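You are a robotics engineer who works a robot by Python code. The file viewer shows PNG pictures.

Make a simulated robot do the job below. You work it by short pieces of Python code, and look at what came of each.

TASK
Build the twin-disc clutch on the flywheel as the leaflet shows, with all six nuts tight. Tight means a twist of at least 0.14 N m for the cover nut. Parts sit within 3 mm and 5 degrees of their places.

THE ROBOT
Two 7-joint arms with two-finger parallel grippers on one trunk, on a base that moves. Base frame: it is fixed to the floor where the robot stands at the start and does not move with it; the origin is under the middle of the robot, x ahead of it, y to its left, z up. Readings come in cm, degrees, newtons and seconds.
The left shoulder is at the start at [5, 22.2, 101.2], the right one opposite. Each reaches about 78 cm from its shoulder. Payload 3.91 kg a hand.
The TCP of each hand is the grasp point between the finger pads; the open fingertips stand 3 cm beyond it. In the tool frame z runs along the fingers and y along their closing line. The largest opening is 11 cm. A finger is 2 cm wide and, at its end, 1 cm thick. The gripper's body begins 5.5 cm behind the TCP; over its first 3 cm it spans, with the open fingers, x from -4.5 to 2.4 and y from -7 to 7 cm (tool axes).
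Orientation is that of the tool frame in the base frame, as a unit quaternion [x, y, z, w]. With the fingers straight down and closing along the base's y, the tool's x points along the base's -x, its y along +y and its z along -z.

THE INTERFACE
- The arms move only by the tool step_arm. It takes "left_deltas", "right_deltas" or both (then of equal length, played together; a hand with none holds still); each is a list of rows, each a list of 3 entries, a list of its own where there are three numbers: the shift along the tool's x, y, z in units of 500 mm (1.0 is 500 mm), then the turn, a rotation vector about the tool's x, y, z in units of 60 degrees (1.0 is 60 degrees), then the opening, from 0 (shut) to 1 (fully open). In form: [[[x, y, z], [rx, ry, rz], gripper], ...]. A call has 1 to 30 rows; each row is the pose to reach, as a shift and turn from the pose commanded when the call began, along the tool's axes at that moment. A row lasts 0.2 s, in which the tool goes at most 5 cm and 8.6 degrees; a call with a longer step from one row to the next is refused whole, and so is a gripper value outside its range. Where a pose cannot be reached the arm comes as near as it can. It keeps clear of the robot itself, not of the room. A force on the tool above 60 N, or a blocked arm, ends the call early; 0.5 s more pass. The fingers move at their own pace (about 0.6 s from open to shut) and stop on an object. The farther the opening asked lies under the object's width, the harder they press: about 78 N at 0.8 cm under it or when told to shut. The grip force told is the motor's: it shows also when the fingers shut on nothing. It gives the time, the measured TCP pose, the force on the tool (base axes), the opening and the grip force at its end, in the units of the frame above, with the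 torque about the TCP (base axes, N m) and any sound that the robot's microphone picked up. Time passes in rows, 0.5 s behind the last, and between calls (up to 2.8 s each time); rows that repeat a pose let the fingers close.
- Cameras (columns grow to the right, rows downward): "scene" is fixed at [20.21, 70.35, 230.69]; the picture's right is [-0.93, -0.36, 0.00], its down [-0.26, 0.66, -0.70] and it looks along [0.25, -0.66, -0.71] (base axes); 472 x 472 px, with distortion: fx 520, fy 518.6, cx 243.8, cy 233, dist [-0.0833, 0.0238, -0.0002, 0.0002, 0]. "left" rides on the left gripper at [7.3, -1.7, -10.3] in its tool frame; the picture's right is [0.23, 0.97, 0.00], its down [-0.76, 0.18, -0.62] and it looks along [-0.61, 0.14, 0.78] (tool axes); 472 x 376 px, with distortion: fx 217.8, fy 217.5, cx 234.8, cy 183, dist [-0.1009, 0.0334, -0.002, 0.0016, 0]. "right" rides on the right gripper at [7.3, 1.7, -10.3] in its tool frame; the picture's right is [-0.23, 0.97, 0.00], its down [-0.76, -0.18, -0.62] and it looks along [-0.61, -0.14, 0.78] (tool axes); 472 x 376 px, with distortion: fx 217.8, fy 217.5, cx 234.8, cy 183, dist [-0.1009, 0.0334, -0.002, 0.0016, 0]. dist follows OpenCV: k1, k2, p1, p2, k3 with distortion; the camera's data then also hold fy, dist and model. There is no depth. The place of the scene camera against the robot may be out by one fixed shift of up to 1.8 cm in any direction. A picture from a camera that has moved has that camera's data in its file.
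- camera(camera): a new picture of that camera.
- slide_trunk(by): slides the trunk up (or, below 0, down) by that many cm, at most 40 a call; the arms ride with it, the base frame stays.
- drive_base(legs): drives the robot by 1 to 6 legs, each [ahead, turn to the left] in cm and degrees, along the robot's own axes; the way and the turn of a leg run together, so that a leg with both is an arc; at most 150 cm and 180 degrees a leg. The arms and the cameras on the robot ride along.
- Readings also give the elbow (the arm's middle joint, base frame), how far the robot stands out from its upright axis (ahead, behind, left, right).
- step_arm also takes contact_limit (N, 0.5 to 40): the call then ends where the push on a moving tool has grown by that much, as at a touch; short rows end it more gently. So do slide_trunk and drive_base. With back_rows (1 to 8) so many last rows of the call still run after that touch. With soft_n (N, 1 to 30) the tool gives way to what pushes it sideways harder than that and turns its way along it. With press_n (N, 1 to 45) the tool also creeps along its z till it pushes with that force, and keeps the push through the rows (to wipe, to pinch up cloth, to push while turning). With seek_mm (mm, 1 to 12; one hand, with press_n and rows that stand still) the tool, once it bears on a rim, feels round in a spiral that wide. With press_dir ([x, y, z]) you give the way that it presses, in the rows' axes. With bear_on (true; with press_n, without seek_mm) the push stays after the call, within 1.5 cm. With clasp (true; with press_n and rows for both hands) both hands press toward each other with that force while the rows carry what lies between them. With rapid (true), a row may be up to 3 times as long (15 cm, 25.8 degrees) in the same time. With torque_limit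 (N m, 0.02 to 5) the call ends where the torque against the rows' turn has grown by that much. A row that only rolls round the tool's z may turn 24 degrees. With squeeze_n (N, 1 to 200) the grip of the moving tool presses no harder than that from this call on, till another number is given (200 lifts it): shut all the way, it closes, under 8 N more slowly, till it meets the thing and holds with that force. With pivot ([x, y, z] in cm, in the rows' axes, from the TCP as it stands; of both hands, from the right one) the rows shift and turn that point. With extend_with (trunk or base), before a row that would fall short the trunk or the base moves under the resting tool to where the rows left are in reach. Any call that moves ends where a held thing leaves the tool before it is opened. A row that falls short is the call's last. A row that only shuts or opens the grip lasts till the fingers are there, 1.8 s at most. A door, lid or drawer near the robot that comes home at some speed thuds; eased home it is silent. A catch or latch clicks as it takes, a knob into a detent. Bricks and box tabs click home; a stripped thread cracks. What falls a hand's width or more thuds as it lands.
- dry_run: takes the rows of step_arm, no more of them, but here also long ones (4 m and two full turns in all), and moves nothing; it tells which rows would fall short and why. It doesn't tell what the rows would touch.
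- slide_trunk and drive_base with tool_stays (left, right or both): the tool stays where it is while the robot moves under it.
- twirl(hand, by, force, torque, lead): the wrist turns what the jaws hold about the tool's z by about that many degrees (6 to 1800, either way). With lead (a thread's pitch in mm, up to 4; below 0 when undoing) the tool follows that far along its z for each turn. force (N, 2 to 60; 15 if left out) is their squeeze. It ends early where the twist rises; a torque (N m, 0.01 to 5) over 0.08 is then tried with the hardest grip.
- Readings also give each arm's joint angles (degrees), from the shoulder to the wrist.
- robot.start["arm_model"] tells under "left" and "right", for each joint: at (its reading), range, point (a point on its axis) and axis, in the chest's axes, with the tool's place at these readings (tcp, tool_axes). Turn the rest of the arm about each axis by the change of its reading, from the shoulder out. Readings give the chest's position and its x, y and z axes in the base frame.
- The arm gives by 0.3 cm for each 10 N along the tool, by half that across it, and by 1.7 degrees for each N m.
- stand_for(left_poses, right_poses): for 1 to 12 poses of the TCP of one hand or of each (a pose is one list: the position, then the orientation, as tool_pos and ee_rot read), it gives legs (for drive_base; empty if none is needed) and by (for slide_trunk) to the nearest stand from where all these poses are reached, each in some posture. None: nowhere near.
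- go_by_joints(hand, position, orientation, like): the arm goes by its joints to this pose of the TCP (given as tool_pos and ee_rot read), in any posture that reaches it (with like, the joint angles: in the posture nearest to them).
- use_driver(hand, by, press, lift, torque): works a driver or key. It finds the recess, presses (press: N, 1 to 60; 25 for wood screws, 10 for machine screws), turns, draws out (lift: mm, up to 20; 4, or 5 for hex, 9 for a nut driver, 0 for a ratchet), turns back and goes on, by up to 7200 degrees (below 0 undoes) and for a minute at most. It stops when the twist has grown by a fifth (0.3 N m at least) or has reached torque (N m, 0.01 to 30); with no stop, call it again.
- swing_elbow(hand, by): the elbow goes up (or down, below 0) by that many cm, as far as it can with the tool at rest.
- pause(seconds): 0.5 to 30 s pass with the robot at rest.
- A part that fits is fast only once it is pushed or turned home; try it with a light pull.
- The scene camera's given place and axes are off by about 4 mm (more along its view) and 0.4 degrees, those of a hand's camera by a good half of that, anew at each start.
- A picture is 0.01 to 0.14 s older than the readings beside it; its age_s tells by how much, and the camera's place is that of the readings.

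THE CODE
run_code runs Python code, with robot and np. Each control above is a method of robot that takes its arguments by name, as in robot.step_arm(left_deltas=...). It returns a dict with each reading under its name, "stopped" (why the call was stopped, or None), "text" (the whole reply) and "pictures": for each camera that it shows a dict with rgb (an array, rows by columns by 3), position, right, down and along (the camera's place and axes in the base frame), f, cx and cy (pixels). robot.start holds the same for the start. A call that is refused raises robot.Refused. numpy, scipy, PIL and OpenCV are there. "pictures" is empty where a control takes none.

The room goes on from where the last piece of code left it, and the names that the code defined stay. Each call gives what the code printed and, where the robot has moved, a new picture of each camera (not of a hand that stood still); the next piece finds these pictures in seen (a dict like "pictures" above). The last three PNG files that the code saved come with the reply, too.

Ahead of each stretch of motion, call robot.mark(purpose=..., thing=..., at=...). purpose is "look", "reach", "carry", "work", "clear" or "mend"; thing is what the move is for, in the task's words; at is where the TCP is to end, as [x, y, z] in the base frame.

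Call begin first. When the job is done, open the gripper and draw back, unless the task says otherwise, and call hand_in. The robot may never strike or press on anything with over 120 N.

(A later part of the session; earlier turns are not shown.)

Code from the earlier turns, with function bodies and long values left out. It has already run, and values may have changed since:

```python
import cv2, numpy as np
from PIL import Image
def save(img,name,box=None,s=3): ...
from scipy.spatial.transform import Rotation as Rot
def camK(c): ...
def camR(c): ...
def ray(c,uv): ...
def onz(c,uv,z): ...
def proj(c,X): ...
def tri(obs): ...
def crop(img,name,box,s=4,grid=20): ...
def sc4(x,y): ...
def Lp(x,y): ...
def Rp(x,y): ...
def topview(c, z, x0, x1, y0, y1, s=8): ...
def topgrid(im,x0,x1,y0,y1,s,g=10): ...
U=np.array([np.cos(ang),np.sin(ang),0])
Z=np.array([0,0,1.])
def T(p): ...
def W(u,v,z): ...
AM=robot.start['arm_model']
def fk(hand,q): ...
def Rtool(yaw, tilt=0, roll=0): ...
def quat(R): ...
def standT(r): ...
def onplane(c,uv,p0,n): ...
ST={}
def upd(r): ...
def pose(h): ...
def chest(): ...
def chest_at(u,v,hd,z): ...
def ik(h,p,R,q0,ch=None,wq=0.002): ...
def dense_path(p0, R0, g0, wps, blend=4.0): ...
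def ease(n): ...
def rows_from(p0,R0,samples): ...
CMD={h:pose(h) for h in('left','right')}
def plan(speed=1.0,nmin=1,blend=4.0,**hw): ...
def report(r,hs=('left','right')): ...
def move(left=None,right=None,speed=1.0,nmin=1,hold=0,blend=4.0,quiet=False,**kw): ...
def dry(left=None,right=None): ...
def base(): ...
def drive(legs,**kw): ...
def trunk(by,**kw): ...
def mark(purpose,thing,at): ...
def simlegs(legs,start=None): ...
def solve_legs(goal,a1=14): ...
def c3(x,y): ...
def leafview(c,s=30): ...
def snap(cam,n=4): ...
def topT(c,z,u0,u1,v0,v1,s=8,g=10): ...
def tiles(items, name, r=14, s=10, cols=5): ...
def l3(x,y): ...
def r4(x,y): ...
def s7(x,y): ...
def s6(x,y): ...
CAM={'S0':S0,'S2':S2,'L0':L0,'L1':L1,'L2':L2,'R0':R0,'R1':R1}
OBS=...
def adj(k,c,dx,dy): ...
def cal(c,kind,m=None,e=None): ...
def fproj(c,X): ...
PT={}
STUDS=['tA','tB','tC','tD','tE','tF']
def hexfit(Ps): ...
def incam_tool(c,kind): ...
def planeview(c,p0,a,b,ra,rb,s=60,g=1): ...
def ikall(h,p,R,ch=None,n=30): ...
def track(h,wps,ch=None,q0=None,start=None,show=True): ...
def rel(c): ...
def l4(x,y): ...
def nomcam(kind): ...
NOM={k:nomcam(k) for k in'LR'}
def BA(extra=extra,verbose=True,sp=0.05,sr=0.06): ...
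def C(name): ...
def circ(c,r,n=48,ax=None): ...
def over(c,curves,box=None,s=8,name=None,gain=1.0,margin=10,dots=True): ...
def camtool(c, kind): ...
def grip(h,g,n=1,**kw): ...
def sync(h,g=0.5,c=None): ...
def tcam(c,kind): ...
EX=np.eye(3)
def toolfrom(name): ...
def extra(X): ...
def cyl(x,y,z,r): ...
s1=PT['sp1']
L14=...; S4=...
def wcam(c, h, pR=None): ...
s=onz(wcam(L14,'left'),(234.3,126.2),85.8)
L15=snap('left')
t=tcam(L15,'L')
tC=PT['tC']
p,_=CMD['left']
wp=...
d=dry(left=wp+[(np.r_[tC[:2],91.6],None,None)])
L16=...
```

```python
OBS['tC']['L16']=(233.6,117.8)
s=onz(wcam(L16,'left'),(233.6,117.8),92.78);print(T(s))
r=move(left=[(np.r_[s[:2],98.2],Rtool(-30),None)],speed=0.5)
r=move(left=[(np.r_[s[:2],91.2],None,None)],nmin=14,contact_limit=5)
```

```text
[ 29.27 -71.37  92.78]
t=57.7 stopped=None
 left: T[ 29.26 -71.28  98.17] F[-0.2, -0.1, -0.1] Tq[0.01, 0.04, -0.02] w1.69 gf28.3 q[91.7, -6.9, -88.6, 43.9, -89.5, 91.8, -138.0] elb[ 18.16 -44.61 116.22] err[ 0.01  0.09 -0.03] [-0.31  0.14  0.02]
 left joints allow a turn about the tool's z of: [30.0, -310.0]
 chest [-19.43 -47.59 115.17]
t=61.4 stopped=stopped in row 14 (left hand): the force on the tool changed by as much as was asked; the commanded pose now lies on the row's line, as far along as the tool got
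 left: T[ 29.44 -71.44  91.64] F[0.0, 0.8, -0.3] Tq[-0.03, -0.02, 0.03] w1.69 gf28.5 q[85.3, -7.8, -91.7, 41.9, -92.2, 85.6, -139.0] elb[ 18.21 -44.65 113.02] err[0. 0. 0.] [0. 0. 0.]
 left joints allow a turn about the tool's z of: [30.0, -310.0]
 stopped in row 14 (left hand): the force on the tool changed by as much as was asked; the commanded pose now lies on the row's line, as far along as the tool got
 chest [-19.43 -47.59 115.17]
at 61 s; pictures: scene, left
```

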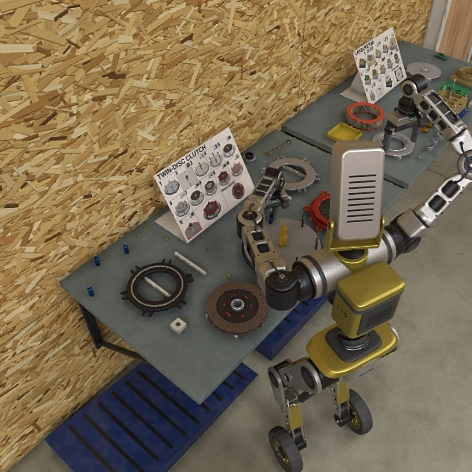

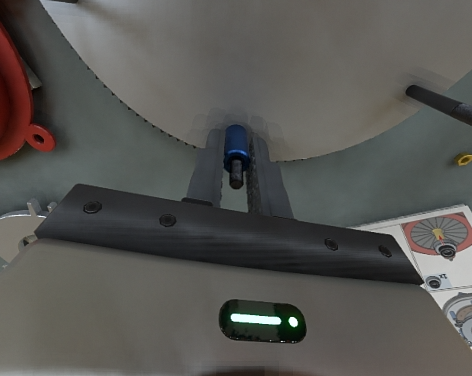

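```python
mark('clear','spacer',CMD['left'][0]+12*Z)
r=grip('left',0.32)
p,_=CMD['left']
r=move(left=[(np.r_[p[:2],100],None,None),(W(33,-50,104),Rtool(-5,15),0.36)])
cp,cR=chest();Sc=cal(S4,'S')
def body(px,y): 
    X=onplane(Sc,px,cp+cR[:,1]*y,cR[:,1]);return np.r_[(cR.T@(X-cp))[:2],X[2]]
def q4(x,y): return (200+x/4,180+y/4)
for y in(16,19,22): print(y,'hip',body(q4(435,780),y),'knee',body(q4(297,795),y),'plate front',body(q4(427,665),y-4),'plate back',body(q4(520,775),y-4))
for y in(26,29.3): print('wheel',body(q4(322,1085),y))
```

```text
t=61.9 stopped=None
 left: T[ 29.44 -71.44  91.64] F[0.4, 0.5, 0.0] Tq[0.02, 0.05, 0.0] w3.47 gf0.2 q[85.3, -7.8, -91.7, 42.0, -92.2, 85.6, -139.0] elb[ 18.21 -44.65 113.02] err[0. 0. 0.] [0. 0. 0.]
 left_mean force: [0.18, 0.02, -0.11]
 right_mean force: [-0.01, 0.02, 0.14]
 left joints allow a turn about the tool's z of: [30.0, -310.0]
 chest [-19.43 -47.6  115.17]
t=64.4 stopped=None
 left: T[ 32.88 -50.   103.95] F[-0.7, 0.0, -0.2] Tq[-0.04, 0.02, 0.0] w3.95 gf0.0 q[98.9, 38.3, -88.5, 98.3, -96.6, 92.6, -104.8] elb[ 21.86 -21.55 118.97] err[-0.12  0.04 -0.05] [ 0.47 -0.02 -0.23]
 left joints allow a turn about the tool's z of: [60.0, -280.0]
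 chest [-19.44 -47.58 115.17]
16 hip [-5.72 16.   78.13] knee [13.26 16.   45.29] plate front [ 2.07 12.   81.6 ] plate back [-10.89  12.    83.52]
19 hip [-8.94 19.   85.83] knee [ 9.08 19.   54.64] plate front [-1.32 15.   88.65] plate back [-13.66  15.    90.48]
22 hip [-12.16  22.    93.52] knee [ 4.9 22.  64. ] plate front [-4.7 18.  95.7] plate back [-16.43  18.    97.43]
wheel [-8.97 26.   33.38]
wheel [-13.01  29.3   46.54]
at 64 s; pictures: scene, left
```

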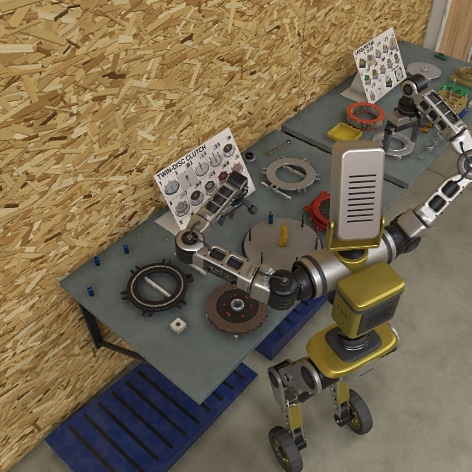

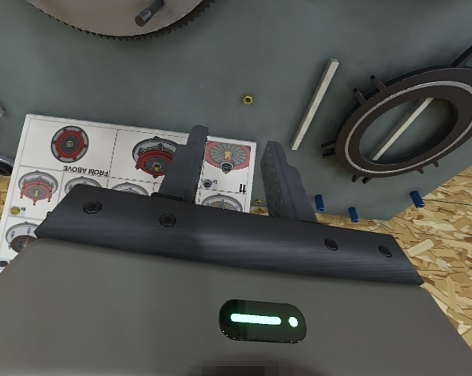

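```python
L17=CAM['L17']=snap('left');sync('left',0.5,L17)
def tiltpose(pt,yaw,tilt,d=2.0,roll=0):
    R=Rtool(yaw,tilt,roll);return np.array(pt)-d*R[:,2],R
def shoulder(h,ch): return T(ch[0]+ch[1]@np.array([5,22.2 if h=='left' else -22.2,0]))
for (u,v,hd,z) in [(-17,-49,-50,105),(-17,-49,-50,115),(-16.5,-50,-60,105)]:
    ch=chest_at(u,v,hd,z);sh=shoulder('left',ch);print((u,v,hd,z),sh)
    for k in('sp2','sp3','sp4','n3','n4','n5'):
        t=T(PT[k]);az=np.degrees(np.arctan2(t[1]-sh[1],t[0]-sh[0]));g=PT[k]-(0.9 if k[0]=='s' else 0.3)*Z
        for tl in range(0,60,2):
            p,R=tiltpose(g,az,tl,2.0 if k[0]=='s' else 2.6);w=T(p-19*R[:,2])
            if np.linalg.norm(w-sh)<57: break
        q,e,el=ik('left',p,R,[90,40,-90,30,-90,70,-100],ch)
        print('  ',k,round(az),tl,q.round(),round(e,2),el)
    for k,yaw in(('tA',-50),('tB',-35),('tF',-75)):
        p,R=tiltpose(PT[k]-2.9*Z,yaw,35);print('  ',k,ik('left',p,R,[90,40,-90,90,-90,70,-100],ch))
```

```text
(-17, -49, -50, 105) [  3.22 -38.56 105.  ]
   sp2 32 24 [  87.  101.  -91.   40.  -95.   65. -158.] 0.0 [ 23.52 -16.68 105.18]
   sp3 20 36 [  85.   88.  -95.   37.  -97.   50. -155.] 0.0 [ 27.94 -21.84 104.58]
   sp4 11 16 [  92.   80.  -92.   37.  -95.   75. -160.] 0.0 [ 30.12 -25.62 105.13]
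   n3 -3 0 [  90.   71.  -93.   50.  -88.   88. -155.] 0.0 [ 31.68 -29.57 104.87]
   n4 3 22 [  87.   71.  -93.   38.  -94.   65. -158.] 0.0 [ 31.67 -29.56 104.32]
   n5 -2 26 [  87.   66.  -94.   37.  -95.   60. -158.] 0.0 [ 32.33 -32.03 104.05]
   tA (array([ 117.7 ,   88.37,  -99.39,  144.  ,  -85.79,   85.2 , -125.46]), np.float64(9.347481223926149), array([ 27.68, -21.49, 106.02]))
   tB (array([  97.26,   80.42,  -91.09,  144.  , -117.65,   85.97, -100.84]), np.float64(0.5996003113440738), array([ 29.88, -25.16, 105.84]))
   tF (array([ 119.19,   39.42,  -97.13,  144.  ,  -83.66,   77.8 , -100.06]), np.float64(9.614565314959606), array([ 30.22, -43.69, 116.61]))
(-17, -49, -50, 115) [  3.22 -38.56 115.  ]
   sp2 32 26 [  81.   95. -124.   36.  -62.   42. -159.] 0.0 [ 25.42 -18.63 114.02]
   sp3 20 42 [  62.   83. -103.   37.  -83.   26. -145.] 0.0 [ 28.71 -23.32 112.02]
   sp4 11 18 [  72.   77.  -94.   36.  -81.   57. -159.] 0.0 [ 30.33 -26.41 112.19]
   n3 -3 0 [  75.   67.  -93.   43.  -82.   74. -158.] 0.0 [ 31.97 -31.43 111.35]
   n4 3 26 [  70.   69.  -94.   37.  -87.   47. -155.] 0.0 [ 31.54 -30.25 110.57]
   n5 -2 32 [  71.   65.  -96.   39.  -93.   40. -151.] 0.0 [ 31.94 -32.07 110.12]
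   tA (array([  78.06,   96.95, -107.54,  144.  , -129.04,   47.6 , -125.05]), np.float64(8.886364301714954), array([ 24.89, -18.03, 114.76]))
   tB (array([  79.69,   79.08, -101.25,  142.81, -144.23,   75.6 ,  -91.09]), np.float64(0.0018521856277325867), array([ 30.07, -25.65, 113.26]))
   tF (array([  79.81,   33.69, -106.76,  144.  , -133.86,   89.23,  -89.29]), np.float64(9.381247001410781), array([ 30.93, -48.35, 109.87]))
(-16.5, -50, -60, 105) [  5.23 -43.23 105.  ]
   sp2 36 26 [  87.  114.  -95.   38.  -93.   62. -158.] 0.0 [ 24.22 -20.21 105.31]
   sp3 24 36 [  86.  102.  -98.   38.  -94.   50. -155.] 0.0 [ 28.55 -24.61 105.03]
   sp4 16 14 [  89.   95.  -88.   39.  -95.   77. -160.] 0.0 [ 30.84 -27.91 105.07]
   n3 2 0 [  88.   91.  -91.   60.  -89.   88. -149.] 0.0 [ 31.72 -29.48 104.92]
   n4 7 18 [  87.   86.  -93.   40.  -92.   69. -158.] 0.0 [ 32.77 -31.73 104.68]
   n5 2 20 [  87.   80.  -93.   37.  -92.   67. -160.] 0.0 [ 33.83 -34.73 104.48]
   tA (array([ 126.87,  124.84,  -94.55,  144.  ,  -76.53,   97.31, -150.92]), np.float64(11.629258640312983), array([ 21.28, -19.87,  95.65]))
   tB (array([ 105.68,   98.3 ,  -93.91,  144.  , -107.77,   88.68, -110.47]), np.float64(3.8297496709689414), array([ 29.89, -26.45, 104.24]))
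   tF (array([127.85,  33.43, -97.94, 144.  , -71.74,  83.02, -85.83]), np.float64(12.819919005898424), array([ 28.33, -53.72, 120.69]))
at 64 s; pictures: none, as the robot has not moved
```

```python
def boxpts(x,y,z,n=(5,7,3)):
    g=np.array(np.meshgrid(np.linspace(*x,n[0]),np.linspace(*y,n[1]),np.linspace(*z,n[2]))).reshape(3,-1).T;return g
def handpts(h):
    s=-1 if h=='left' else 1
    return np.vstack([boxpts((-4.5,2.4),(-7,7),(-8.5,-5.5),(6,11,3)),boxpts((-4.5,3.5),(-7,7),(-11.5,-8.5),(5,9,2)),boxpts((5.5,10.5),(s*1.7-2.5,s*1.7+2.5),(-14,-9),(4,4,4)),
        np.vstack([circ([0,0,z],4.6,12,EX[:2]) for z in(-13,-16,-19,-23)])])
HP={h:handpts(h) for h in('left','right')}
OBST={}  # name: (u,v,r,ztop) upright cylinders
for k in STUDS: OBST[k]=(*T(PT[k])[:2],0.9,92.8)
OBST.update(tool=(18.5,-64.95,1.3,96.2),fly=(18.5,-64.95,15.5,86.9),discs=(13,-32.5,11.5,86.7),press=(41.5,-21.5,14,85.8),inter=(42.5,-104,14,85.8),cover=(14.3,-97,14,86.5),block=(24.7,-15,3,84))
for k in('sp2','sp3','sp4','sp5'): OBST[k]=(*T(PT[k])[:2],0.9,85.8)
WALL=73.0
def clear_pts(Pt,rad=0):
    out={}
    for k,(u,v,r,zt_) in OBST.items():
        dr=np.hypot(Pt[:,0]-u,Pt[:,1]-v)-r;dz=Pt[:,2]-zt_
        out[k]=np.min(np.where((dr>0)&(dz>0),np.hypot(dr,dz),np.maximum(dr,dz))-rad)
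    on=(Pt[:,0]>-6)
    out['table']=np.min((Pt[:,2]-81.9-rad)[on]) if on.any() else 99
    out['wall']=np.min(WALL-Pt[:,0]-rad)
    # leaflet: wedge between v=-45.2 and -87.7
    dv=np.maximum(Pt[:,1]+45.2,-87.7-Pt[:,1]);df=-(Pt[:,0]-49.9)*0.87+(Pt[:,2]-82)*0.493;dt=Pt[:,2]-108.8
    D=np.stack([dv,df,dt],1);out['leaflet']=np.min(np.where((D>0).any(1),np.linalg.norm(np.maximum(D,0),axis=1),D.max(1))-rad)
    return out
def clearance(h,p,R,q=None,ch=None):
    Pt=T(p+HP[h]@R.T);rad=np.zeros(len(Pt))
    if q is not None:
        cp,cR=ch if ch is not None else chest();J=fk(h,q)[2];J=cp+J@cR.T
        A=np.vstack([np.linspace(J[1],J[3],8),np.linspace(J[3],J[5],8)]);Pt=np.vstack([Pt,T(A)]);rad=np.r_[rad,np.full(15,6.0),4.6]
    return clear_pts(Pt,rad)
def check(h,wps,ch=None,q0=None,start=None,ret=False):
    q=np.array(ST[h+'_joint angles'] if q0 is None else q0,float)
    at,S=dense_path(*(CMD[h] if start is None else start),1,wps);worst=0;mc={};lo,hi=np.array(AM[h]['range']).T;mg=999
    for s in np.linspace(0,S,int(S*1.5)+2)[1:]:
        p,R,_=at(s);q,e,el=ik(h,p,R,q,ch);worst=max(worst,e);mg=min(mg,np.min(np.minimum(q-lo,hi-q)))
        for k,v in clearance(h,p,R,q,ch).items(): mc[k]=min(mc.get(k,99),v)
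    print(' end q',q.round(),'elb',el.round(),'err %.2f margin %.0f'%(worst,mg),{k:round(float(v),1) for k,v in sorted(mc.items(),key=lambda x:x[1])[:4]})
    return q
for z in(105,109):
  ch=chest_at(-17,-49,-50,z);print(z)
  for k,yaw,tl,st,y2 in[('sp4',11,20,'tD',-70),('sp4',11,20,'tE',-83),('sp2',32,27,'tE',-83),('sp2',32,27,'tD',-70),('sp2',32,27,'tA',-130),('sp3',20,38,'tB',-80)]:
    p,R=tiltpose(PT[k]-0.9*Z,yaw,tl,2,180);q,e,el=ik('left',p,R,[87,88,-95,37,-95,60,22],ch)
    p2,R2=tiltpose(PT[st]-2.9*Z,y2,tl,2,180)
    print(k,st,round(e,2),{a:round(float(v),1) for a,v in sorted(clearance('left',p,R,q,ch).items(),key=lambda x:x[1])[:3]})
    check('left',[(p+[-2,0,6],R,None),(W(40,-38,103),Rtool((yaw+y2)/2+10,tl,180),None),(p2+12*Z,R2,None),(p2,R2,None)],ch,q,(p,R))
```

```text
105
sp4 tD 0.0 {'wall': 2.3, 'press': 4.7, 'sp4': 6.3}
 end q [  94.   38.  -85.  115. -101.   84.   58.] elb [ 32. -47. 107.] err 0.00 margin 5 {'wall': 3.1, 'tool': 3.2, 'tE': 3.4, 'tD': 4.5}
sp4 tE 0.0 {'wall': 2.3, 'press': 4.7, 'sp4': 6.3}
 end q [ 99.  34. -87. 135. -98.  83.  70.] elb [ 31. -49. 109.] err 0.00 margin 6 {'wall': 3.1, 'tool': 3.4, 'tE': 4.5, 'tF': 5.4}
sp2 tE 0.0 {'press': 4.3, 'sp2': 6.3, 'table': 7.6}
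 end q [  83.   34.  -74.  140. -110.   93.   70.] elb [ 31. -48. 103.] err 0.00 margin 2 {'tool': 3.3, 'tF': 4.5, 'tE': 4.5, 'tA': 6.4}
sp2 tD 0.0 {'press': 4.3, 'sp2': 6.3, 'table': 7.6}
 end q [  79.   38.  -70.  121. -115.   92.   57.] elb [ 32. -46. 101.] err 0.00 margin 6 {'tool': 2.0, 'tE': 2.3, 'tD': 4.5, 'tB': 5.7}
sp2 tA 0.0 {'press': 4.3, 'sp2': 6.3, 'table': 7.6}
 end q [ 85. 102. -76. 142. -65.  74. -41.] elb [ 23. -16. 106.] err 0.00 margin 2 {'tA': 4.5, 'tB': 5.9, 'press': 6.6, 'fly': 7.8}
sp3 tB 0.0 {'sp4': 2.8, 'wall': 3.1, 'press': 5.4}
 end q [ 87.  99. -84. 137. -93.  54.  10.] elb [ 24. -17. 105.] err 0.00 margin 7 {'tA': 1.7, 'wall': 4.0, 'tB': 4.6, 'sp4': 5.4}
109
sp4 tD 0.0 {'wall': 2.3, 'press': 4.7, 'sp4': 6.3}
 end q [  88.   38.  -87.  115. -107.   82.   58.] elb [ 32. -47. 108.] err 0.00 margin 14 {'wall': 3.1, 'tool': 3.2, 'tE': 3.4, 'tD': 4.5}
sp4 tE 0.0 {'wall': 2.3, 'press': 4.7, 'sp4': 6.3}
 end q [  92.   34.  -90.  136. -107.   82.   71.] elb [ 31. -49. 110.] err 0.00 margin 2 {'wall': 3.1, 'tool': 3.4, 'tE': 4.5, 'tF': 5.4}
sp2 tE 0.0 {'press': 4.3, 'sp2': 6.3, 'table': 7.6}
 end q [  99.   35. -100.  141. -115.   74.   78.] elb [ 31. -48. 113.] err 1.06 margin 0 {'tool': 3.3, 'tF': 4.5, 'tE': 4.5, 'press': 6.6}
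sp2 tD 0.0 {'press': 4.3, 'sp2': 6.3, 'table': 7.6}
 end q [  75.   39.  -75.  121. -120.   87.   58.] elb [ 32. -45. 103.] err 0.00 margin 8 {'tool': 2.0, 'tE': 2.3, 'tD': 4.5, 'tC': 5.9}
sp2 tA 0.0 {'press': 4.3, 'sp2': 6.3, 'table': 7.6}
 end q [ 82. 102. -84. 143. -72.  67. -43.] elb [ 23. -16. 110.] err 0.00 margin 1 {'tA': 4.5, 'tB': 5.9, 'press': 6.6, 'fly': 7.8}
sp3 tB 0.0 {'sp4': 2.8, 'wall': 3.1, 'press': 5.4}
 end q [  79.   99.  -86.  137. -101.   46.   11.] elb [ 24. -17. 110.] err 0.00 margin 7 {'tA': 1.7, 'wall': 4.0, 'tB': 4.6, 'sp4': 5.4}
at 64 s; pictures: none, as the robot has not moved
```

```python
ph=W(51,-28,99);Rh=Rtool(10,27,180)
wp=[(W(42,-38,103),Rtool(3,21,-90),None),(ph,Rh,None)]
check('left',wp)
d=dry(left=wp)
p4,R4=tiltpose(PT['sp4']-0.9*Z,10,27,2,180)
mark('reach','spacer',p4)
if 'every row' in d['text']:
    r=move(left=wp)
    L18=CAM['L18']=snap('left');sync('left',0.6,L18)
    r=drive([[2.8,-28.5]],tool_stays='left')
```

```text
end q [  85.   56.  -80.   74. -115.   77.   50.] elb [ 19. -13. 114.] err 0.00 margin 23 {'leaflet': 14.1, 'press': 16.1, 'tB': 16.1, 'wall': 16.7}
27 rows; left hand would fall short: row 25, 26, 27 (row 25: joint 7 at its end (1 is at the shoulder); short by 0.5 cm and 152.0 degrees; another posture of the arm reaches the last pose; with extend_with the robot looks for a place from which the rows are in reach)
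at 64 s; pictures: scene
```

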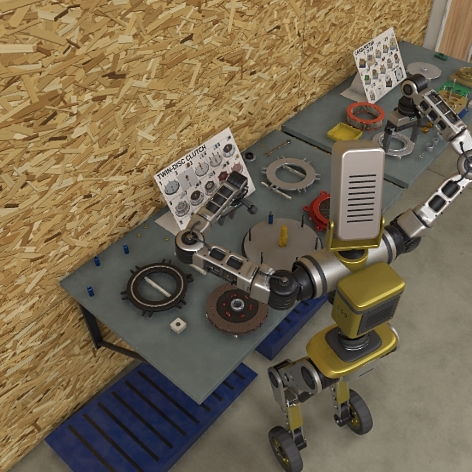

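```python
def rows_from(p0,R0,samples):
    out=[];prev=np.zeros(3)
    for p,R,g in samples:
        rv=Rot.from_matrix(R0.T@R).as_rotvec();n=np.linalg.norm(rv)
        if n>1e-6:
            alt=rv*(1-2*np.pi/n)
            if np.linalg.norm(alt-prev)<np.linalg.norm(rv-prev): rv=alt
        prev=rv
        out.append([list(map(float,R0.T@(p-p0)/50)),list(map(float,rv/np.radians(60))),float(np.clip(g,0,1))])
    return out
d=dry(left=wp)
if 'every row' in d['text']:
    r=move(left=wp)
    L18=CAM['L18']=snap('left');sync('left',0.6,L18)
    r=drive([[2.8,-28.5]],tool_stays='left')
```

```text
27 rows; every row is in reach
t=70.2 stopped=None
 left: T[ 50.97 -27.81  98.97] F[0.7, -0.3, 0.9] Tq[0.0, 0.01, 0.04] w3.95 gf0.0 q[84.6, 56.1, -80.1, 73.8, -115.0, 76.5, 50.2] elb[ 18.64 -13.43 113.63] err[ 0.03  0.19 -0.03] [ 0.14 -0.02  0.24]
 left joints allow a turn about the tool's z of: [220.0, -120.0]
 chest [-19.43 -47.6  115.19]
t=77.4 stopped=stopped in leg 1: the robot was blocked (the scanner: something stands in the base's way); the commanded pose is now the measured one
 left: T[ 50.95 -27.8   99.  ] F[0.3, -0.5, -0.1] Tq[0.0, 0.03, 0.05] w3.95 gf0.1 q[79.7, 105.7, -81.4, 98.9, -108.7, 71.1, 53.2] elb[ 18.67 -12.61 116.6 ] err[0. 0. 0.] [0. 0. 0.]
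 right: T[-24.28 -93.04 133.66] F[0.1, 0.0, 0.1] Tq[0.02, -0.02, -0.01] w10.99 gf0.0 q[11.3, 142.0, 17.7, 86.2, 145.4, -114.8, 12.8] elb[-44.68 -78.39 139.11] err[0. 0. 0.] [0. 0. 0.]
 stops so far: 1
 stopped in leg 1: the robot was blocked (the scanner: something stands in the base's way); the commanded pose is now the measured one
 chest [-17.43 -48.81 115.3 ]
base (array([-16.92, -48.93]), np.float64(-46.10837002201161))
at 77 s; pictures: scene, right, left
```

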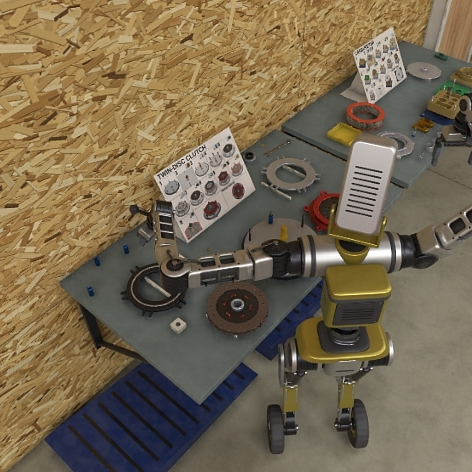

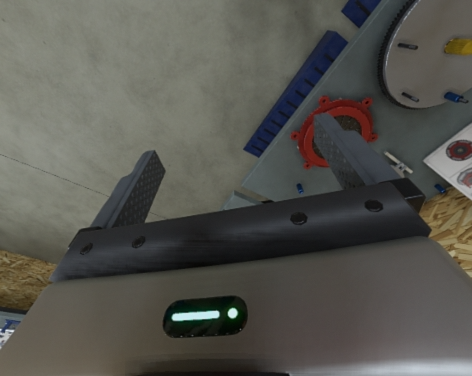

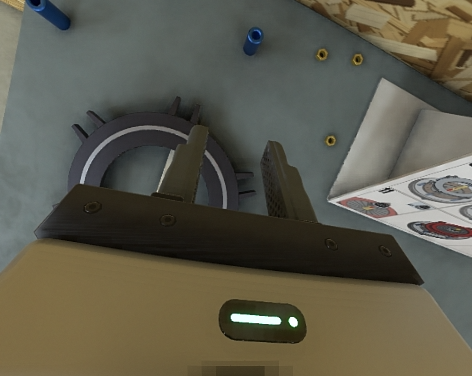

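```python
L19=CAM['L19']=snap('left');R2=CAM['R2']=snap('right');sync('left',0.5,L19)
def pred(k,name): return tuple(fproj(C(name),PT[k])[0])
tiles([(k+' '+n,CAM[n],pred(k,n)) for n in('L18','L19') for k in('sp4','sp2','n3','n4','n5')]+[(k,R2,pred(k,'R2')) for k in('sp5','tC','tD','tE')]+[('sp6',R2,(440,188))],'a.png',r=12,s=10,cols=5)
print(T(onz(C('R2'),(443,191),85.8)))
sh=shoulder('left',chest());print(sh)
for k in('sp4','sp2','sp3'):
    t=T(PT[k]);az=np.degrees(np.arctan2(t[1]-sh[1],t[0]-sh[0]))
    for tl in range(0,60,1):
        p,R=tiltpose(PT[k]-0.9*Z,az,tl,2.0);w=T(p-19*R[:,2])
        if np.linalg.norm(w-sh)<57.2: break
    print(k,az,tl)
print('wall',[T(onz(C('L19'),p,81.9)) for p in[(300,3),(380,45),(465,97)]])
```

```text
[ 66.55 -90.66  85.8 ]
[  2.04 -37.03 115.3 ]
sp4 9.571133356138192 21
sp2 29.928636186317146 27
sp3 18.249313958230687 44
wall [array([ 72.37, -30.3 ,  81.9 ]), array([ 72.75, -42.94,  81.9 ]), array([ 72.5 , -59.78,  81.9 ])]
at 77 s; pictures: a.png
```

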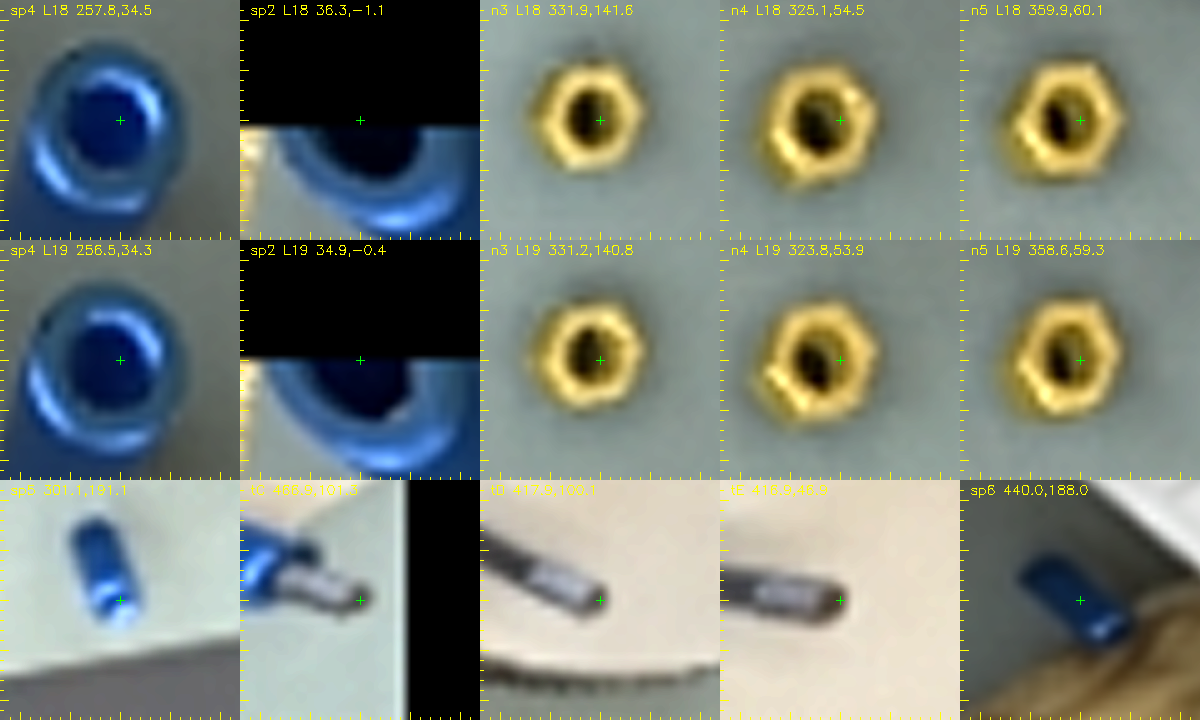

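```python
def ob(k,name,dx,dy):
    x,y=pred(k,name);OBS[k][name]=(x+dx,y+dy)
for a in[('sp4','L18',-1.1,0.0),('n3','L18',-0.8,-0.4),('n4','L18',-1.6,0.1),('n5','L18',-0.9,-0.2),('sp4','L19',-0.9,0.1),('n3','L19',-0.6,-0.6),('n4','L19',-1.5,0),('n5','L19',-0.7,-0.3),
 ('sp5','R2',-0.5,0.2),('tC','R2',-0.6,-0.2),('tD','R2',-0.6,0),('tE','R2',-0.6,0.1)]: ob(*a)
BA(extra,verbose=['sp2','sp3','sp4','sp5','n3','n4','n5','tC','tD','tE'],sp=0.08)
PT['sp6']=onz(C('R2'),(442.9,190.9),85.8);print(T(PT['sp6']))
CMD['left']=(0.5*(toolfrom('L19')[0]+CMD['left'][0]),CMD['left'][1])
p4,R4=tiltpose(PT['sp4']-0.9*Z,10,27,2,180)
wp=[(p4+6*Z-1.0*U,R4,0.36)]
check('left',wp+[(p4,R4,None)]);d=dry(left=wp+[(p4,R4,None)])
if 'every row' in d['text']:
    r=move(left=wp)
    L20=CAM['L20']=snap('left');sync('left',0.5,L20)
    s=PT['sp4'];over(wcam(L20,'left'),[circ(s,0.85),circ(s,0.48),circ(s-3.9*Z,0.85)],name='a.png',s=14,margin=15,gain=1.4)
```

```text
mount {'S': array([-0.44, -0.31,  0.1 , -0.23, -0.04, -0.13]), 'L': array([-0.06,  0.18, -0.01,  0.11,  0.09,  0.02]), 'R': array([ 0.14,  0.14, -0.16, -0.37, -0.06,  0.12])} [0.96 3.02 0.09] 
sd [0.41 0.49 0.29 0.14 0.12 0.08 0.03 0.06 0.09 0.09 0.06 0.05 0.03 0.06 0.1  0.11 0.08 0.07 0.02 0.08 0.03]
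cost 38.3 182 finger rms [0.34, 0.4]
tC [ 29.36 -71.31  92.75] [0.07 0.05 0.12] {'S0': (0.3, 0.1), 'L1': (-0.2, -0.0), 'R1': (0.4, 0.1), 'L16': (0.1, -0.0), 'R2': (-0.0, 0.2)}
tD [ 18.42 -77.54  92.75] [0.05 0.06 0.12] {'S0': (0.1, 0.6), 'L1': (0.1, 0.1), 'L6': (0.1, 0.3), 'L11': (-0.3, -0.3), 'R2': (0.1, -0.0)}
tE [  7.56 -71.19  92.75] [0.05 0.05 0.12] {'S0': (0.1, -0.1), 'L1': (-0.4, -0.1), 'R1': (0.2, -0.1), 'R2': (-0.0, -0.0)}
sp2 [58.59 -4.39 85.77] [0.16 0.12 0.12] {'S2': (0.1, 0.2), 'L1': (-0.0, 0.1)}
sp3 [ 68.19 -15.13  85.77] [0.14 0.11 0.12] {'S2': (-0.1, -0.0), 'L1': (-0.1, 0.1), 'L2': (0.1, -0.1)}
sp4 [ 64.58 -26.42  85.77] [0.08 0.06 0.12] {'S2': (-0.0, 0.1), 'L2': (0.0, -0.1), 'L18': (0.0, 0.1), 'L19': (0.0, -0.1)}
sp5 [  18.39 -118.5    85.76] [0.13 0.18 0.12] {'S0': (0.1, -0.4), 'R1': (-0.1, -0.1), 'R2': (0.1, -0.1)}
n3 [ 57.97 -41.5   82.42] [0.07 0.07 0.13] {'S2': (-0.2, -0.2), 'L3': (-0.0, -0.0), 'L9': (0.0, -0.0), 'L18': (0.0, -0.0), 'L19': (-0.0, 0.1)}
n4 [ 67.76 -35.54  82.42] [0.09 0.07 0.13] {'S2': (-0.0, -0.0), 'L9': (0.3, -0.1), 'L18': (0.1, -0.0), 'L19': (0.1, 0.0)}
n5 [ 69.39 -40.47  82.42] [0.09 0.08 0.13] {'S2': (-0.1, 0.3), 'L9': (-0.2, 0.1), 'L18': (-0.0, -0.0), 'L19': (-0.1, 0.0)}
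[ 66.63 -90.61  85.8 ]
 end q [ 68.  77. -89.  48. -95.  48.  33.] elb [ 28. -23. 112.] err 0.00 margin 45 {'press': 3.8, 'wall': 4.0, 'sp4': 6.3, 'table': 7.6}
6 rows; every row is in reach
t=78.9 stopped=None
 left: T[ 62.69 -26.79  92.71] F[-0.2, 0.7, 0.9] Tq[0.01, 0.01, -0.02] w3.95 gf0.1 q[74.7, 83.7, -84.7, 57.6, -101.1, 57.7, 34.9] elb[ 26.67 -20.08 113.84] err[-0.06 -0.21  0.06] [-0.1   0.11 -0.18]
 left joints allow a turn about the tool's z of: [200.0, -130.0]
 stops so far: 1
 chest [-17.44 -48.81 115.3 ]
at 79 s; pictures: scene, left, a.png
```

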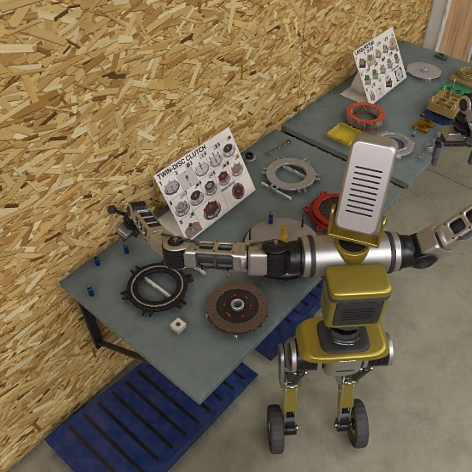

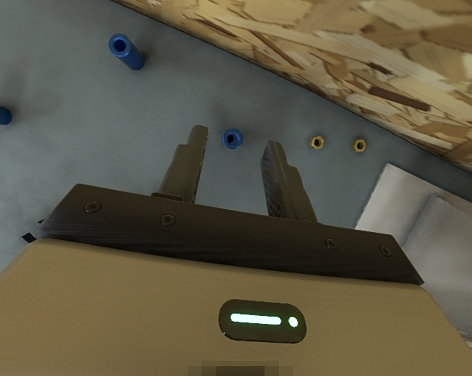

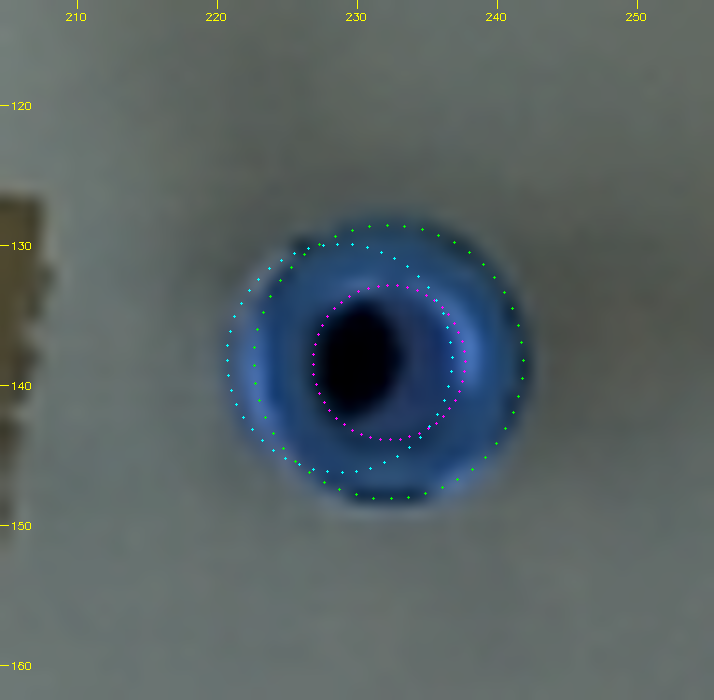

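```python
OBS['sp4']['L20']=(232.3,138.5)
r=move(left=[(p4+3*Z,R4,None),(p4,R4,None)],speed=0.6)
r=grip('left',0,squeeze_n=30)
L21=snap('left');sync('left',0.3,L21)
s=PT['sp4'];a=over(wcam(L21,'left'),[circ(s,0.85),circ(s,0.48),circ(s-3.9*Z,0.85)],s=12,box=(210,130,260,180),gain=1.4)
del OBST['sp4']
def gw(pt,yaw,tl,g=None,d=2.0,roll=180):
    p,R=tiltpose(pt,yaw,tl,d,roll);return (p,R,g)
tD=PT['tD']
wp=[gw(s+4*Z-0.5*U,10,27),gw(W(48,-34,99),-8,27),gw(W(30,-64,102),-50,27),gw(np.r_[tD[:2],100.5],-68,27)]
end=[gw(np.r_[tD[:2],89.8],-68,27)]
mark('carry','spacer',end[0][0])
check('left',wp+end);d=dry(left=wp+end)
if 'every row' in d['text']:
    r=move(left=wp)
    L22=CAM['L22']=snap('left');sync('left',0.6,L22)
    b=over(wcam(L22,'left'),[circ(tD,0.4,24),circ(tD-5.9*Z,0.4,24)],s=12,box=(205,130,255,180),gain=1.3)
    Image.fromarray(np.hstack([a,b])).save('a.png')
```

```text
t=80.1 stopped=None
 left: T[ 63.54 -26.41  86.54] F[0.8, 0.8, 0.3] Tq[0.0, 0.0, 0.0] w3.95 gf0.0 q[66.6, 77.4, -86.8, 47.6, -94.9, 48.4, 32.5] elb[ 28.01 -22.89 112.14] err[-0.09  0.2  -0.11] [-0.18  0.11  0.15]
 left joints allow a turn about the tool's z of: [200.0, -140.0]
 stops so far: 1
 chest [-17.44 -48.81 115.3 ]
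t=81.7 stopped=None
 left: T[ 63.54 -26.43  86.54] F[-0.2, -1.1, 0.4] Tq[-0.01, 0.0, 0.02] w1.69 gf28.3 q[66.6, 77.4, -86.8, 47.7, -94.9, 48.4, 32.5] elb[ 28.22 -22.86 111.89] err[-0.09  0.18 -0.11] [-0.18  0.11  0.15]
 left_mean force: [-0.1, -0.08, 0.05]
 right_mean force: [0.13, -0.01, -0.03]
 left joints allow a turn about the tool's z of: [200.0, -140.0]
 stops so far: 1
 chest [-17.43 -48.81 115.3 ]
 end q [  74.   35.  -85.  115. -127.   77.   60.] elb [ 30. -44. 108.] err 0.00 margin 15 {'tool': 1.8, 'tE': 2.4, 'wall': 4.3, 'tD': 4.4}
22 rows; every row is in reach
t=86.0 stopped=None
 left: T[ 18.07 -76.85 102.26] F[0.5, 0.4, 0.1] Tq[0.0, 0.02, -0.02] w1.69 gf28.0 q[86.4, 33.9, -78.6, 115.7, -111.7, 85.7, 58.7] elb[ 30.77 -44.97 114.37] err[-0.06 -0.14 -0.02] [ 0.01 -0.05 -0.05]
 left joints allow a turn about the tool's z of: [230.0, -130.0]
 stops so far: 1
 chest [-17.35 -49.04 115.35]
at 86 s; pictures: scene, left, a.png
```

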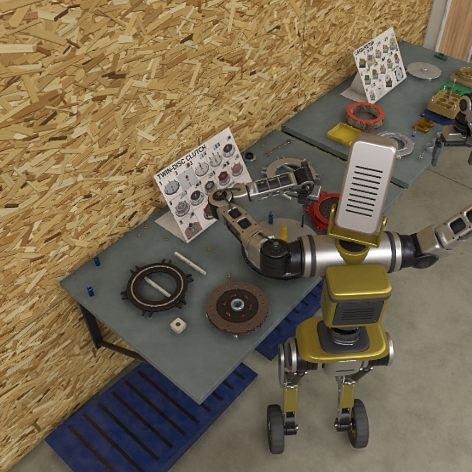

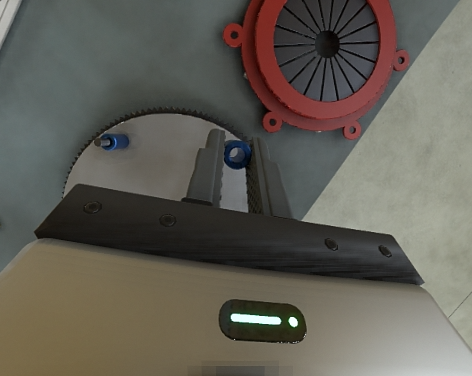

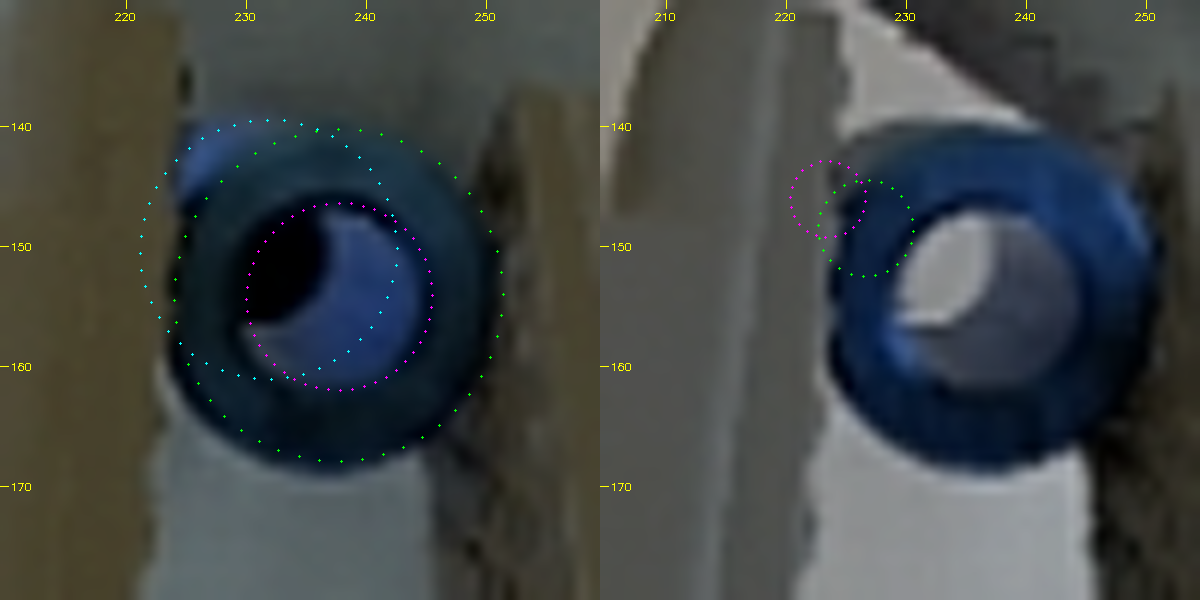

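```python
def predw(k,c,h): return tuple(fproj(wcam(c,h),PT[k])[0])
tiles([(k,L22,predw(k,L22,'left')) for k in('tC','e1','e2','e5','e6')],'a.png',r=12,s=11,cols=5)
```

```text
at 86 s; pictures: a.png
```

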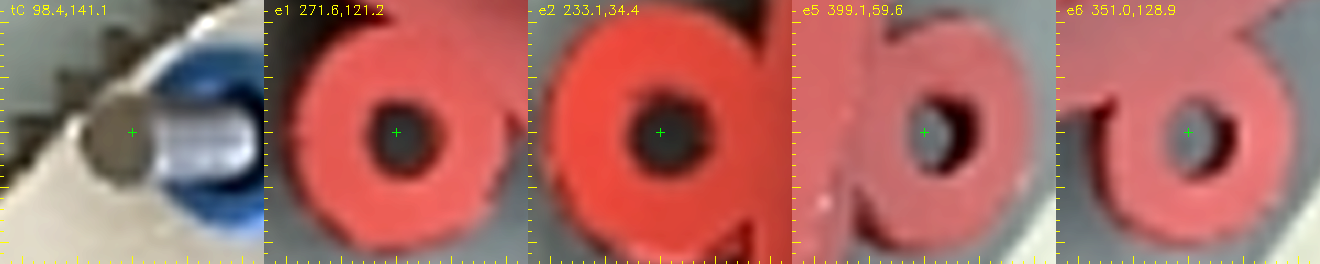

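```python
def obw(name,h,lst):
    for k,dx,dy in lst:
        x,y=predw(k,CAM[name],h);OBS.setdefault(k,{})[name]=(x+dx,y+dy)
obw('L22','left',[('tC',-0.7,0.6),('e1',0.7,0.6),('e2',0.9,0.2),('e5',1.8,0.3),('e6',1.2,0.6)])
BA(extra,verbose=['tC','tD','e1','e5'],sp=0.08)
p22,_=toolfrom('L22');print(T(p22),T(CMD['left'][0]))
CMD['left']=(p22,CMD['left'][1])
def held_top(c,h,uv,ztop):
    return onz(wcam(c,h),uv,ztop)
p,R=CMD['left'];gp=p+2*R[:,2]
top=held_top(L22,'left',(236.6,154.3),gp[2]+0.95);print(T(top),T(gp))
sh_=np.r_[(PT['tD']-top)[:2],0];print(sh_)
pa=p+sh_;pa[2]=p[2]+(96.3-gp[2])
r=move(left=[(pa+1.5*Z,None,None),(pa,None,None)],speed=0.5)
r=move(left=[(pa-7.0*Z,None,None)],nmin=14,contact_limit=5)
p,R=CMD['left'];print('grasp point z',(p+2*R[:,2])[2])
```

```text
mount {'S': array([-0.48, -0.32,  0.05, -0.23, -0.03, -0.14]), 'L': array([-0.05,  0.19,  0.  ,  0.15,  0.07,  0.01]), 'R': array([ 0.14,  0.15, -0.16, -0.36, -0.07,  0.12])} [0.96 3.01 0.08] 
sd [0.4  0.49 0.28 0.14 0.12 0.08 0.02 0.05 0.09 0.08 0.06 0.05 0.03 0.06 0.09 0.1  0.07 0.07 0.02 0.08 0.03]
cost 39.6 194 finger rms [0.35, 0.41]
tC [ 29.37 -71.32  92.76] [0.05 0.05 0.11] {'S0': (0.3, 0.1), 'L1': (-0.2, 0.0), 'R1': (0.4, 0.1), 'L16': (0.1, -0.0), 'R2': (0.0, 0.2), 'L22': (0.2, 0.1)}
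tD [ 18.42 -77.55  92.76] [0.05 0.05 0.11] {'S0': (0.1, 0.6), 'L1': (0.1, 0.1), 'L6': (0.1, 0.3), 'L11': (-0.3, -0.3), 'R2': (0.1, 0.0)}
e1 [ 14.41 -84.26  83.61] [0.05 0.07 0.14] {'L1': (0.3, 0.1), 'R0': (-0.2, -0.3), 'R1': (0.1, 0.1), 'S0': (-0.1, -0.1), 'L6': (-0.2, -0.1), 'L11': (0.3, 0.0), 'L22': (-0.0, -0.1)}
e5 [   3.31 -103.16   83.5 ] [0.08 0.11 0.16] {'R0': (-0.0, 0.3), 'R1': (-0.2, -0.2), 'L22': (-0.0, 0.0)}
[ 18.16 -76.85 102.09] [ 18.1  -76.79 102.24]
[ 18.52 -77.69 101.25] [ 18.5  -77.69 100.3 ]
[-0.05  0.16  0.  ]
t=86.9 stopped=None
 left: T[ 18.13 -76.71  98.07] F[0.5, 0.5, 1.2] Tq[0.01, -0.02, -0.01] w1.69 gf28.0 q[81.9, 34.7, -81.7, 116.7, -117.5, 82.4, 59.8] elb[ 30.72 -44.8  111.9 ] err[ 0.06 -0.02 -0.01] [-0.02  0.17  0.1 ]
 left joints allow a turn about the tool's z of: [240.0, -140.0]
 stops so far: 1
 chest [-17.34 -49.02 115.35]
t=90.6 stopped=stopped in row 14 (left hand): the force on the tool changed by as much as was asked; the commanded pose now lies on the row's line, as far along as the tool got
 left: T[ 18.12 -76.67  91.61] F[0.2, 0.1, 0.6] Tq[0.03, 0.02, 0.01] w1.69 gf28.1 q[74.5, 34.7, -86.3, 115.1, -126.9, 76.7, 60.6] elb[ 30.08 -44.58 108.72] err[0. 0. 0.] [0. 0. 0.]
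 left joints allow a turn about the tool's z of: [270.0, -150.0]
 stops so far: 1
 stopped in row 14 (left hand): the force on the tool changed by as much as was asked; the commanded pose now lies on the row's line, as far along as the tool got
 chest [-17.35 -49.03 115.35]
grasp point z 89.82778970353826
at 91 s; pictures: scene, left
```

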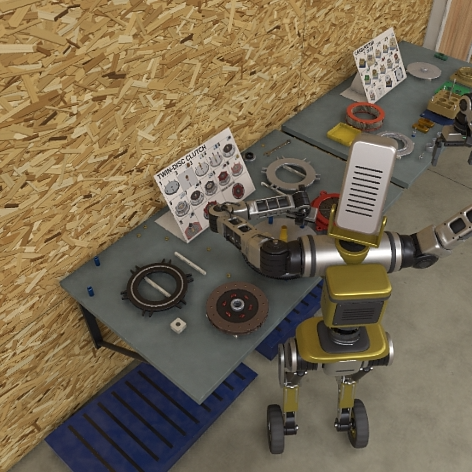

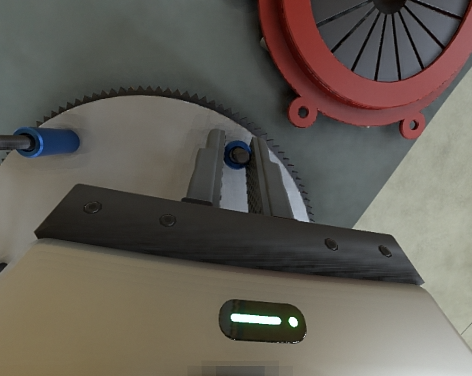

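```python
mark('clear','spacer',CMD['left'][0]+10*Z)
r=grip('left',0.33)
s=PT['sp2'];g2=s-0.9*Z
mark('reach','spacer',gw(g2,29,29)[0])
wp=[gw(np.r_[PT['tD'][:2],100],-68,27),gw(W(30,-60,101.5),-48,27),gw(W(48,-22,97),5,28),gw(g2+6*Z,29,29,0.36)]
end=[gw(g2,29,29)]
q=check('left',wp+end);d=dry(left=wp+end)
for st,yw in(('tE',-83),('tE',-100),('tA',-130)):
    check('left',[gw(g2+6*Z,29,29),gw(W(42,-30,100),-10,29),gw(W(24,-58,103),-60,29),gw(np.r_[PT[st][:2],100.5],yw,29),gw(np.r_[PT[st][:2],89.8],yw,29)],q0=q,start=end[0][:2])
if 'every row' in d['text']:
    r=move(left=wp)
    L23=CAM['L23']=snap('left');sync('left',0.6,L23)
    over(wcam(L23,'left'),[circ(s,0.85),circ(s,0.48),circ(s-3.9*Z,0.85)],name='a.png',s=14,margin=15,gain=1.4)
    print(predw('sp2',L23,'left'))
```

```text
t=91.1 stopped=None
 left: T[ 18.1  -76.66  91.6 ] F[0.3, 0.5, -0.1] Tq[-0.01, -0.01, 0.0] w3.6 gf0.1 q[74.5, 34.7, -86.3, 115.1, -126.9, 76.7, 60.6] elb[ 30.08 -44.58 108.72] err[-0.01  0.01 -0.01] [-0.01 -0.18 -0.04]
 left_mean force: [0.45, -0.25, 0.04]
 right_mean force: [-0.05, -0.02, -0.05]
 left joints allow a turn about the tool's z of: [270.0, -150.0]
 stops so far: 1
 chest [-17.34 -49.02 115.35]
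 end q [  75.   91. -116.   40.  -68.   38.   23.] elb [ 24. -17. 114.] err 0.00 margin 9 {'tool': 3.2, 'press': 3.8, 'tE': 4.9, 'sp2': 6.2}
24 rows; every row is in reach
 end q [  88.   32. -106.  137. -133.   71.   77.] elb [ 30. -46. 114.] err 0.84 margin 0 {'tool': 3.3, 'tF': 4.3, 'tE': 4.4, 'press': 6.5}
 end q [  84.   39. -102.  135. -127.   62.   51.] elb [ 31. -43. 113.] err 0.64 margin 0 {'tool': 1.4, 'tF': 4.2, 'tE': 4.4, 'press': 6.5}
 end q [  90.   94. -108.  137.  -82.   56.  -48.] elb [ 24. -16. 115.] err 0.64 margin 0 {'tA': 4.5, 'tB': 5.9, 'press': 6.5, 'discs': 7.5}
t=96.1 stopped=None
 left: T[57.76 -4.89 92.79] F[-0.5, -0.2, 0.0] Tq[0.01, 0.0, 0.01] w3.85 gf0.1 q[79.3, 97.9, -99.9, 46.3, -88.1, 49.9, 27.7] elb[ 22.01 -14.83 115.75] err[-0.01 -0.02  0.2 ] [ 0.19  0.05 -0.06]
 left joints allow a turn about the tool's z of: [200.0, -140.0]
 stops so far: 1
 chest [-17.4  -48.79 115.59]
(np.float64(228.9584969690401), np.float64(150.9165497030902))
at 96 s; pictures: scene, left, a.png
```

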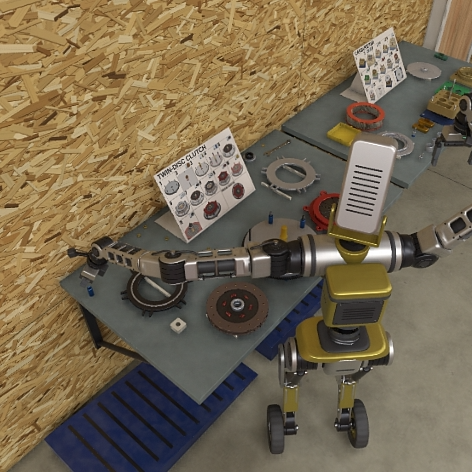

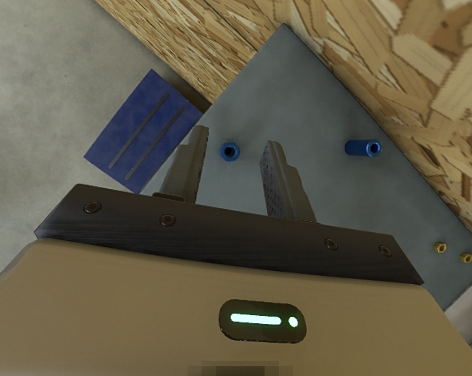

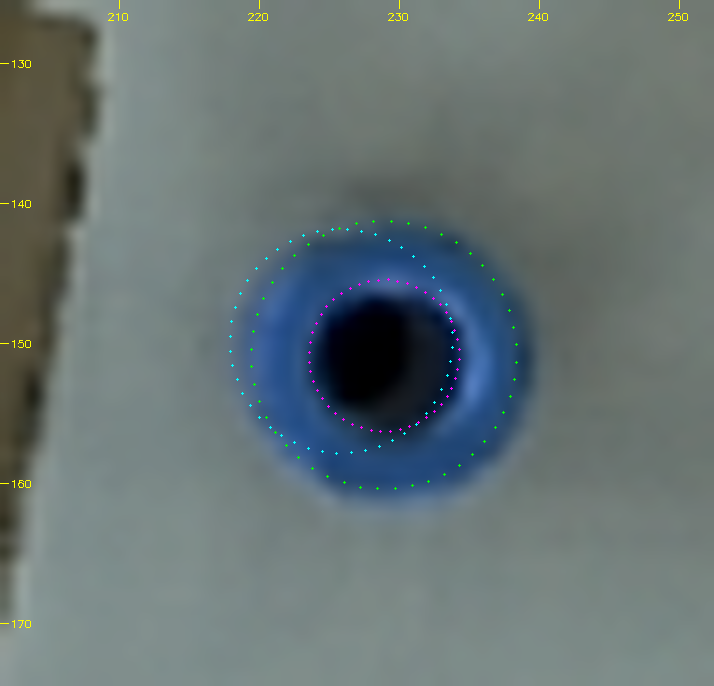

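```python
OBS['sp2']['L23']=(229.6,151.6)
s=onz(wcam(L23,'left'),(229.6,151.6),85.77);g2=s-0.9*Z
r=move(left=[gw(g2+3*Z,29,29),gw(g2,29,29)],speed=0.6)
r=grip('left',0,squeeze_n=30)
L24=snap('left');sync('left',0.3,L24)
del OBST['sp2']
tE=PT['tE']
wp=[gw(g2+5*Z,29,29),gw(W(47,-30,100),-10,29),gw(W(29,-64,103),-55,29),gw(W(12,-71,102.5),-82,29),gw(np.r_[tE[:2],100.0],-88,29)]
end=[gw(np.r_[tE[:2],89.8],-88,29)]
mark('carry','spacer',end[0][0])
check('left',wp+end);d=dry(left=wp+end)
if 'every row' in d['text']:
    r=move(left=wp)
    L25=CAM['L25']=snap('left');sync('left',0.6,L25)
    p,R=CMD['left'];gp=p+2*R[:,2];s=gp+0.95*Z
    over(wcam(L25,'left'),[circ(s,0.85),circ(s,0.48),circ(tE,0.4,24)],s=12,box=(210,130,260,180),gain=1.3,name='a.png')
    tiles([(k,L25,predw(k,L25,'left')) for k in('tD','e1','e5','e6','tC')],'b.png',r=12,s=11,cols=5)
```

```text
t=97.3 stopped=None
 left: T[57.72 -4.91 86.81] F[0.1, 0.6, 0.0] Tq[-0.03, 0.03, 0.01] w3.85 gf0.1 q[72.5, 91.4, -113.7, 40.3, -68.9, 37.6, 24.5] elb[ 24.3  -16.99 114.63] err[-0.02  0.04  0.19] [ 0.21 -0.17 -0.07]
 left joints allow a turn about the tool's z of: [190.0, -140.0]
 stops so far: 1
 chest [-17.41 -48.79 115.59]
t=99.1 stopped=None
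 left: T[57.73 -4.92 86.78] F[0.0, 0.8, 0.7] Tq[0.02, 0.01, -0.01] w1.67 gf31.2 q[72.4, 91.4, -113.8, 40.3, -68.8, 37.6, 24.4] elb[ 24.16 -16.97 114.25] err[-0.01  0.03  0.16] [ 0.21 -0.17 -0.07]
 left_mean force: [-0.24, -0.01, 0.02]
 right_mean force: [0.0, 0.18, 0.13]
 left joints allow a turn about the tool's z of: [190.0, -140.0]
 stops so far: 1
 chest [-17.4  -48.79 115.59]
 end q [  69.   36.  -89.  136. -134.   79.   59.] elb [ 30. -43. 107.] err 0.00 margin 6 {'tool': 2.9, 'tF': 4.4, 'tE': 4.4, 'press': 6.6}
26 rows; every row is in reach
t=104.2 stopped=None
 left: T[  7.61 -70.28 101.63] F[0.2, -1.0, -0.5] Tq[-0.02, -0.01, -0.02] w1.67 gf30.6 q[85.9, 34.3, -78.5, 137.8, -110.8, 84.9, 60.9] elb[ 30.44 -45.25 113.56] err[ 0.07 -0.08 -0.12] [-0.05 -0.41  0.16]
 left joints allow a turn about the tool's z of: [240.0, -120.0]
 stops so far: 1
 chest [-17.43 -48.81 115.2 ]
at 104 s; pictures: scene, left, a.png, b.png
```

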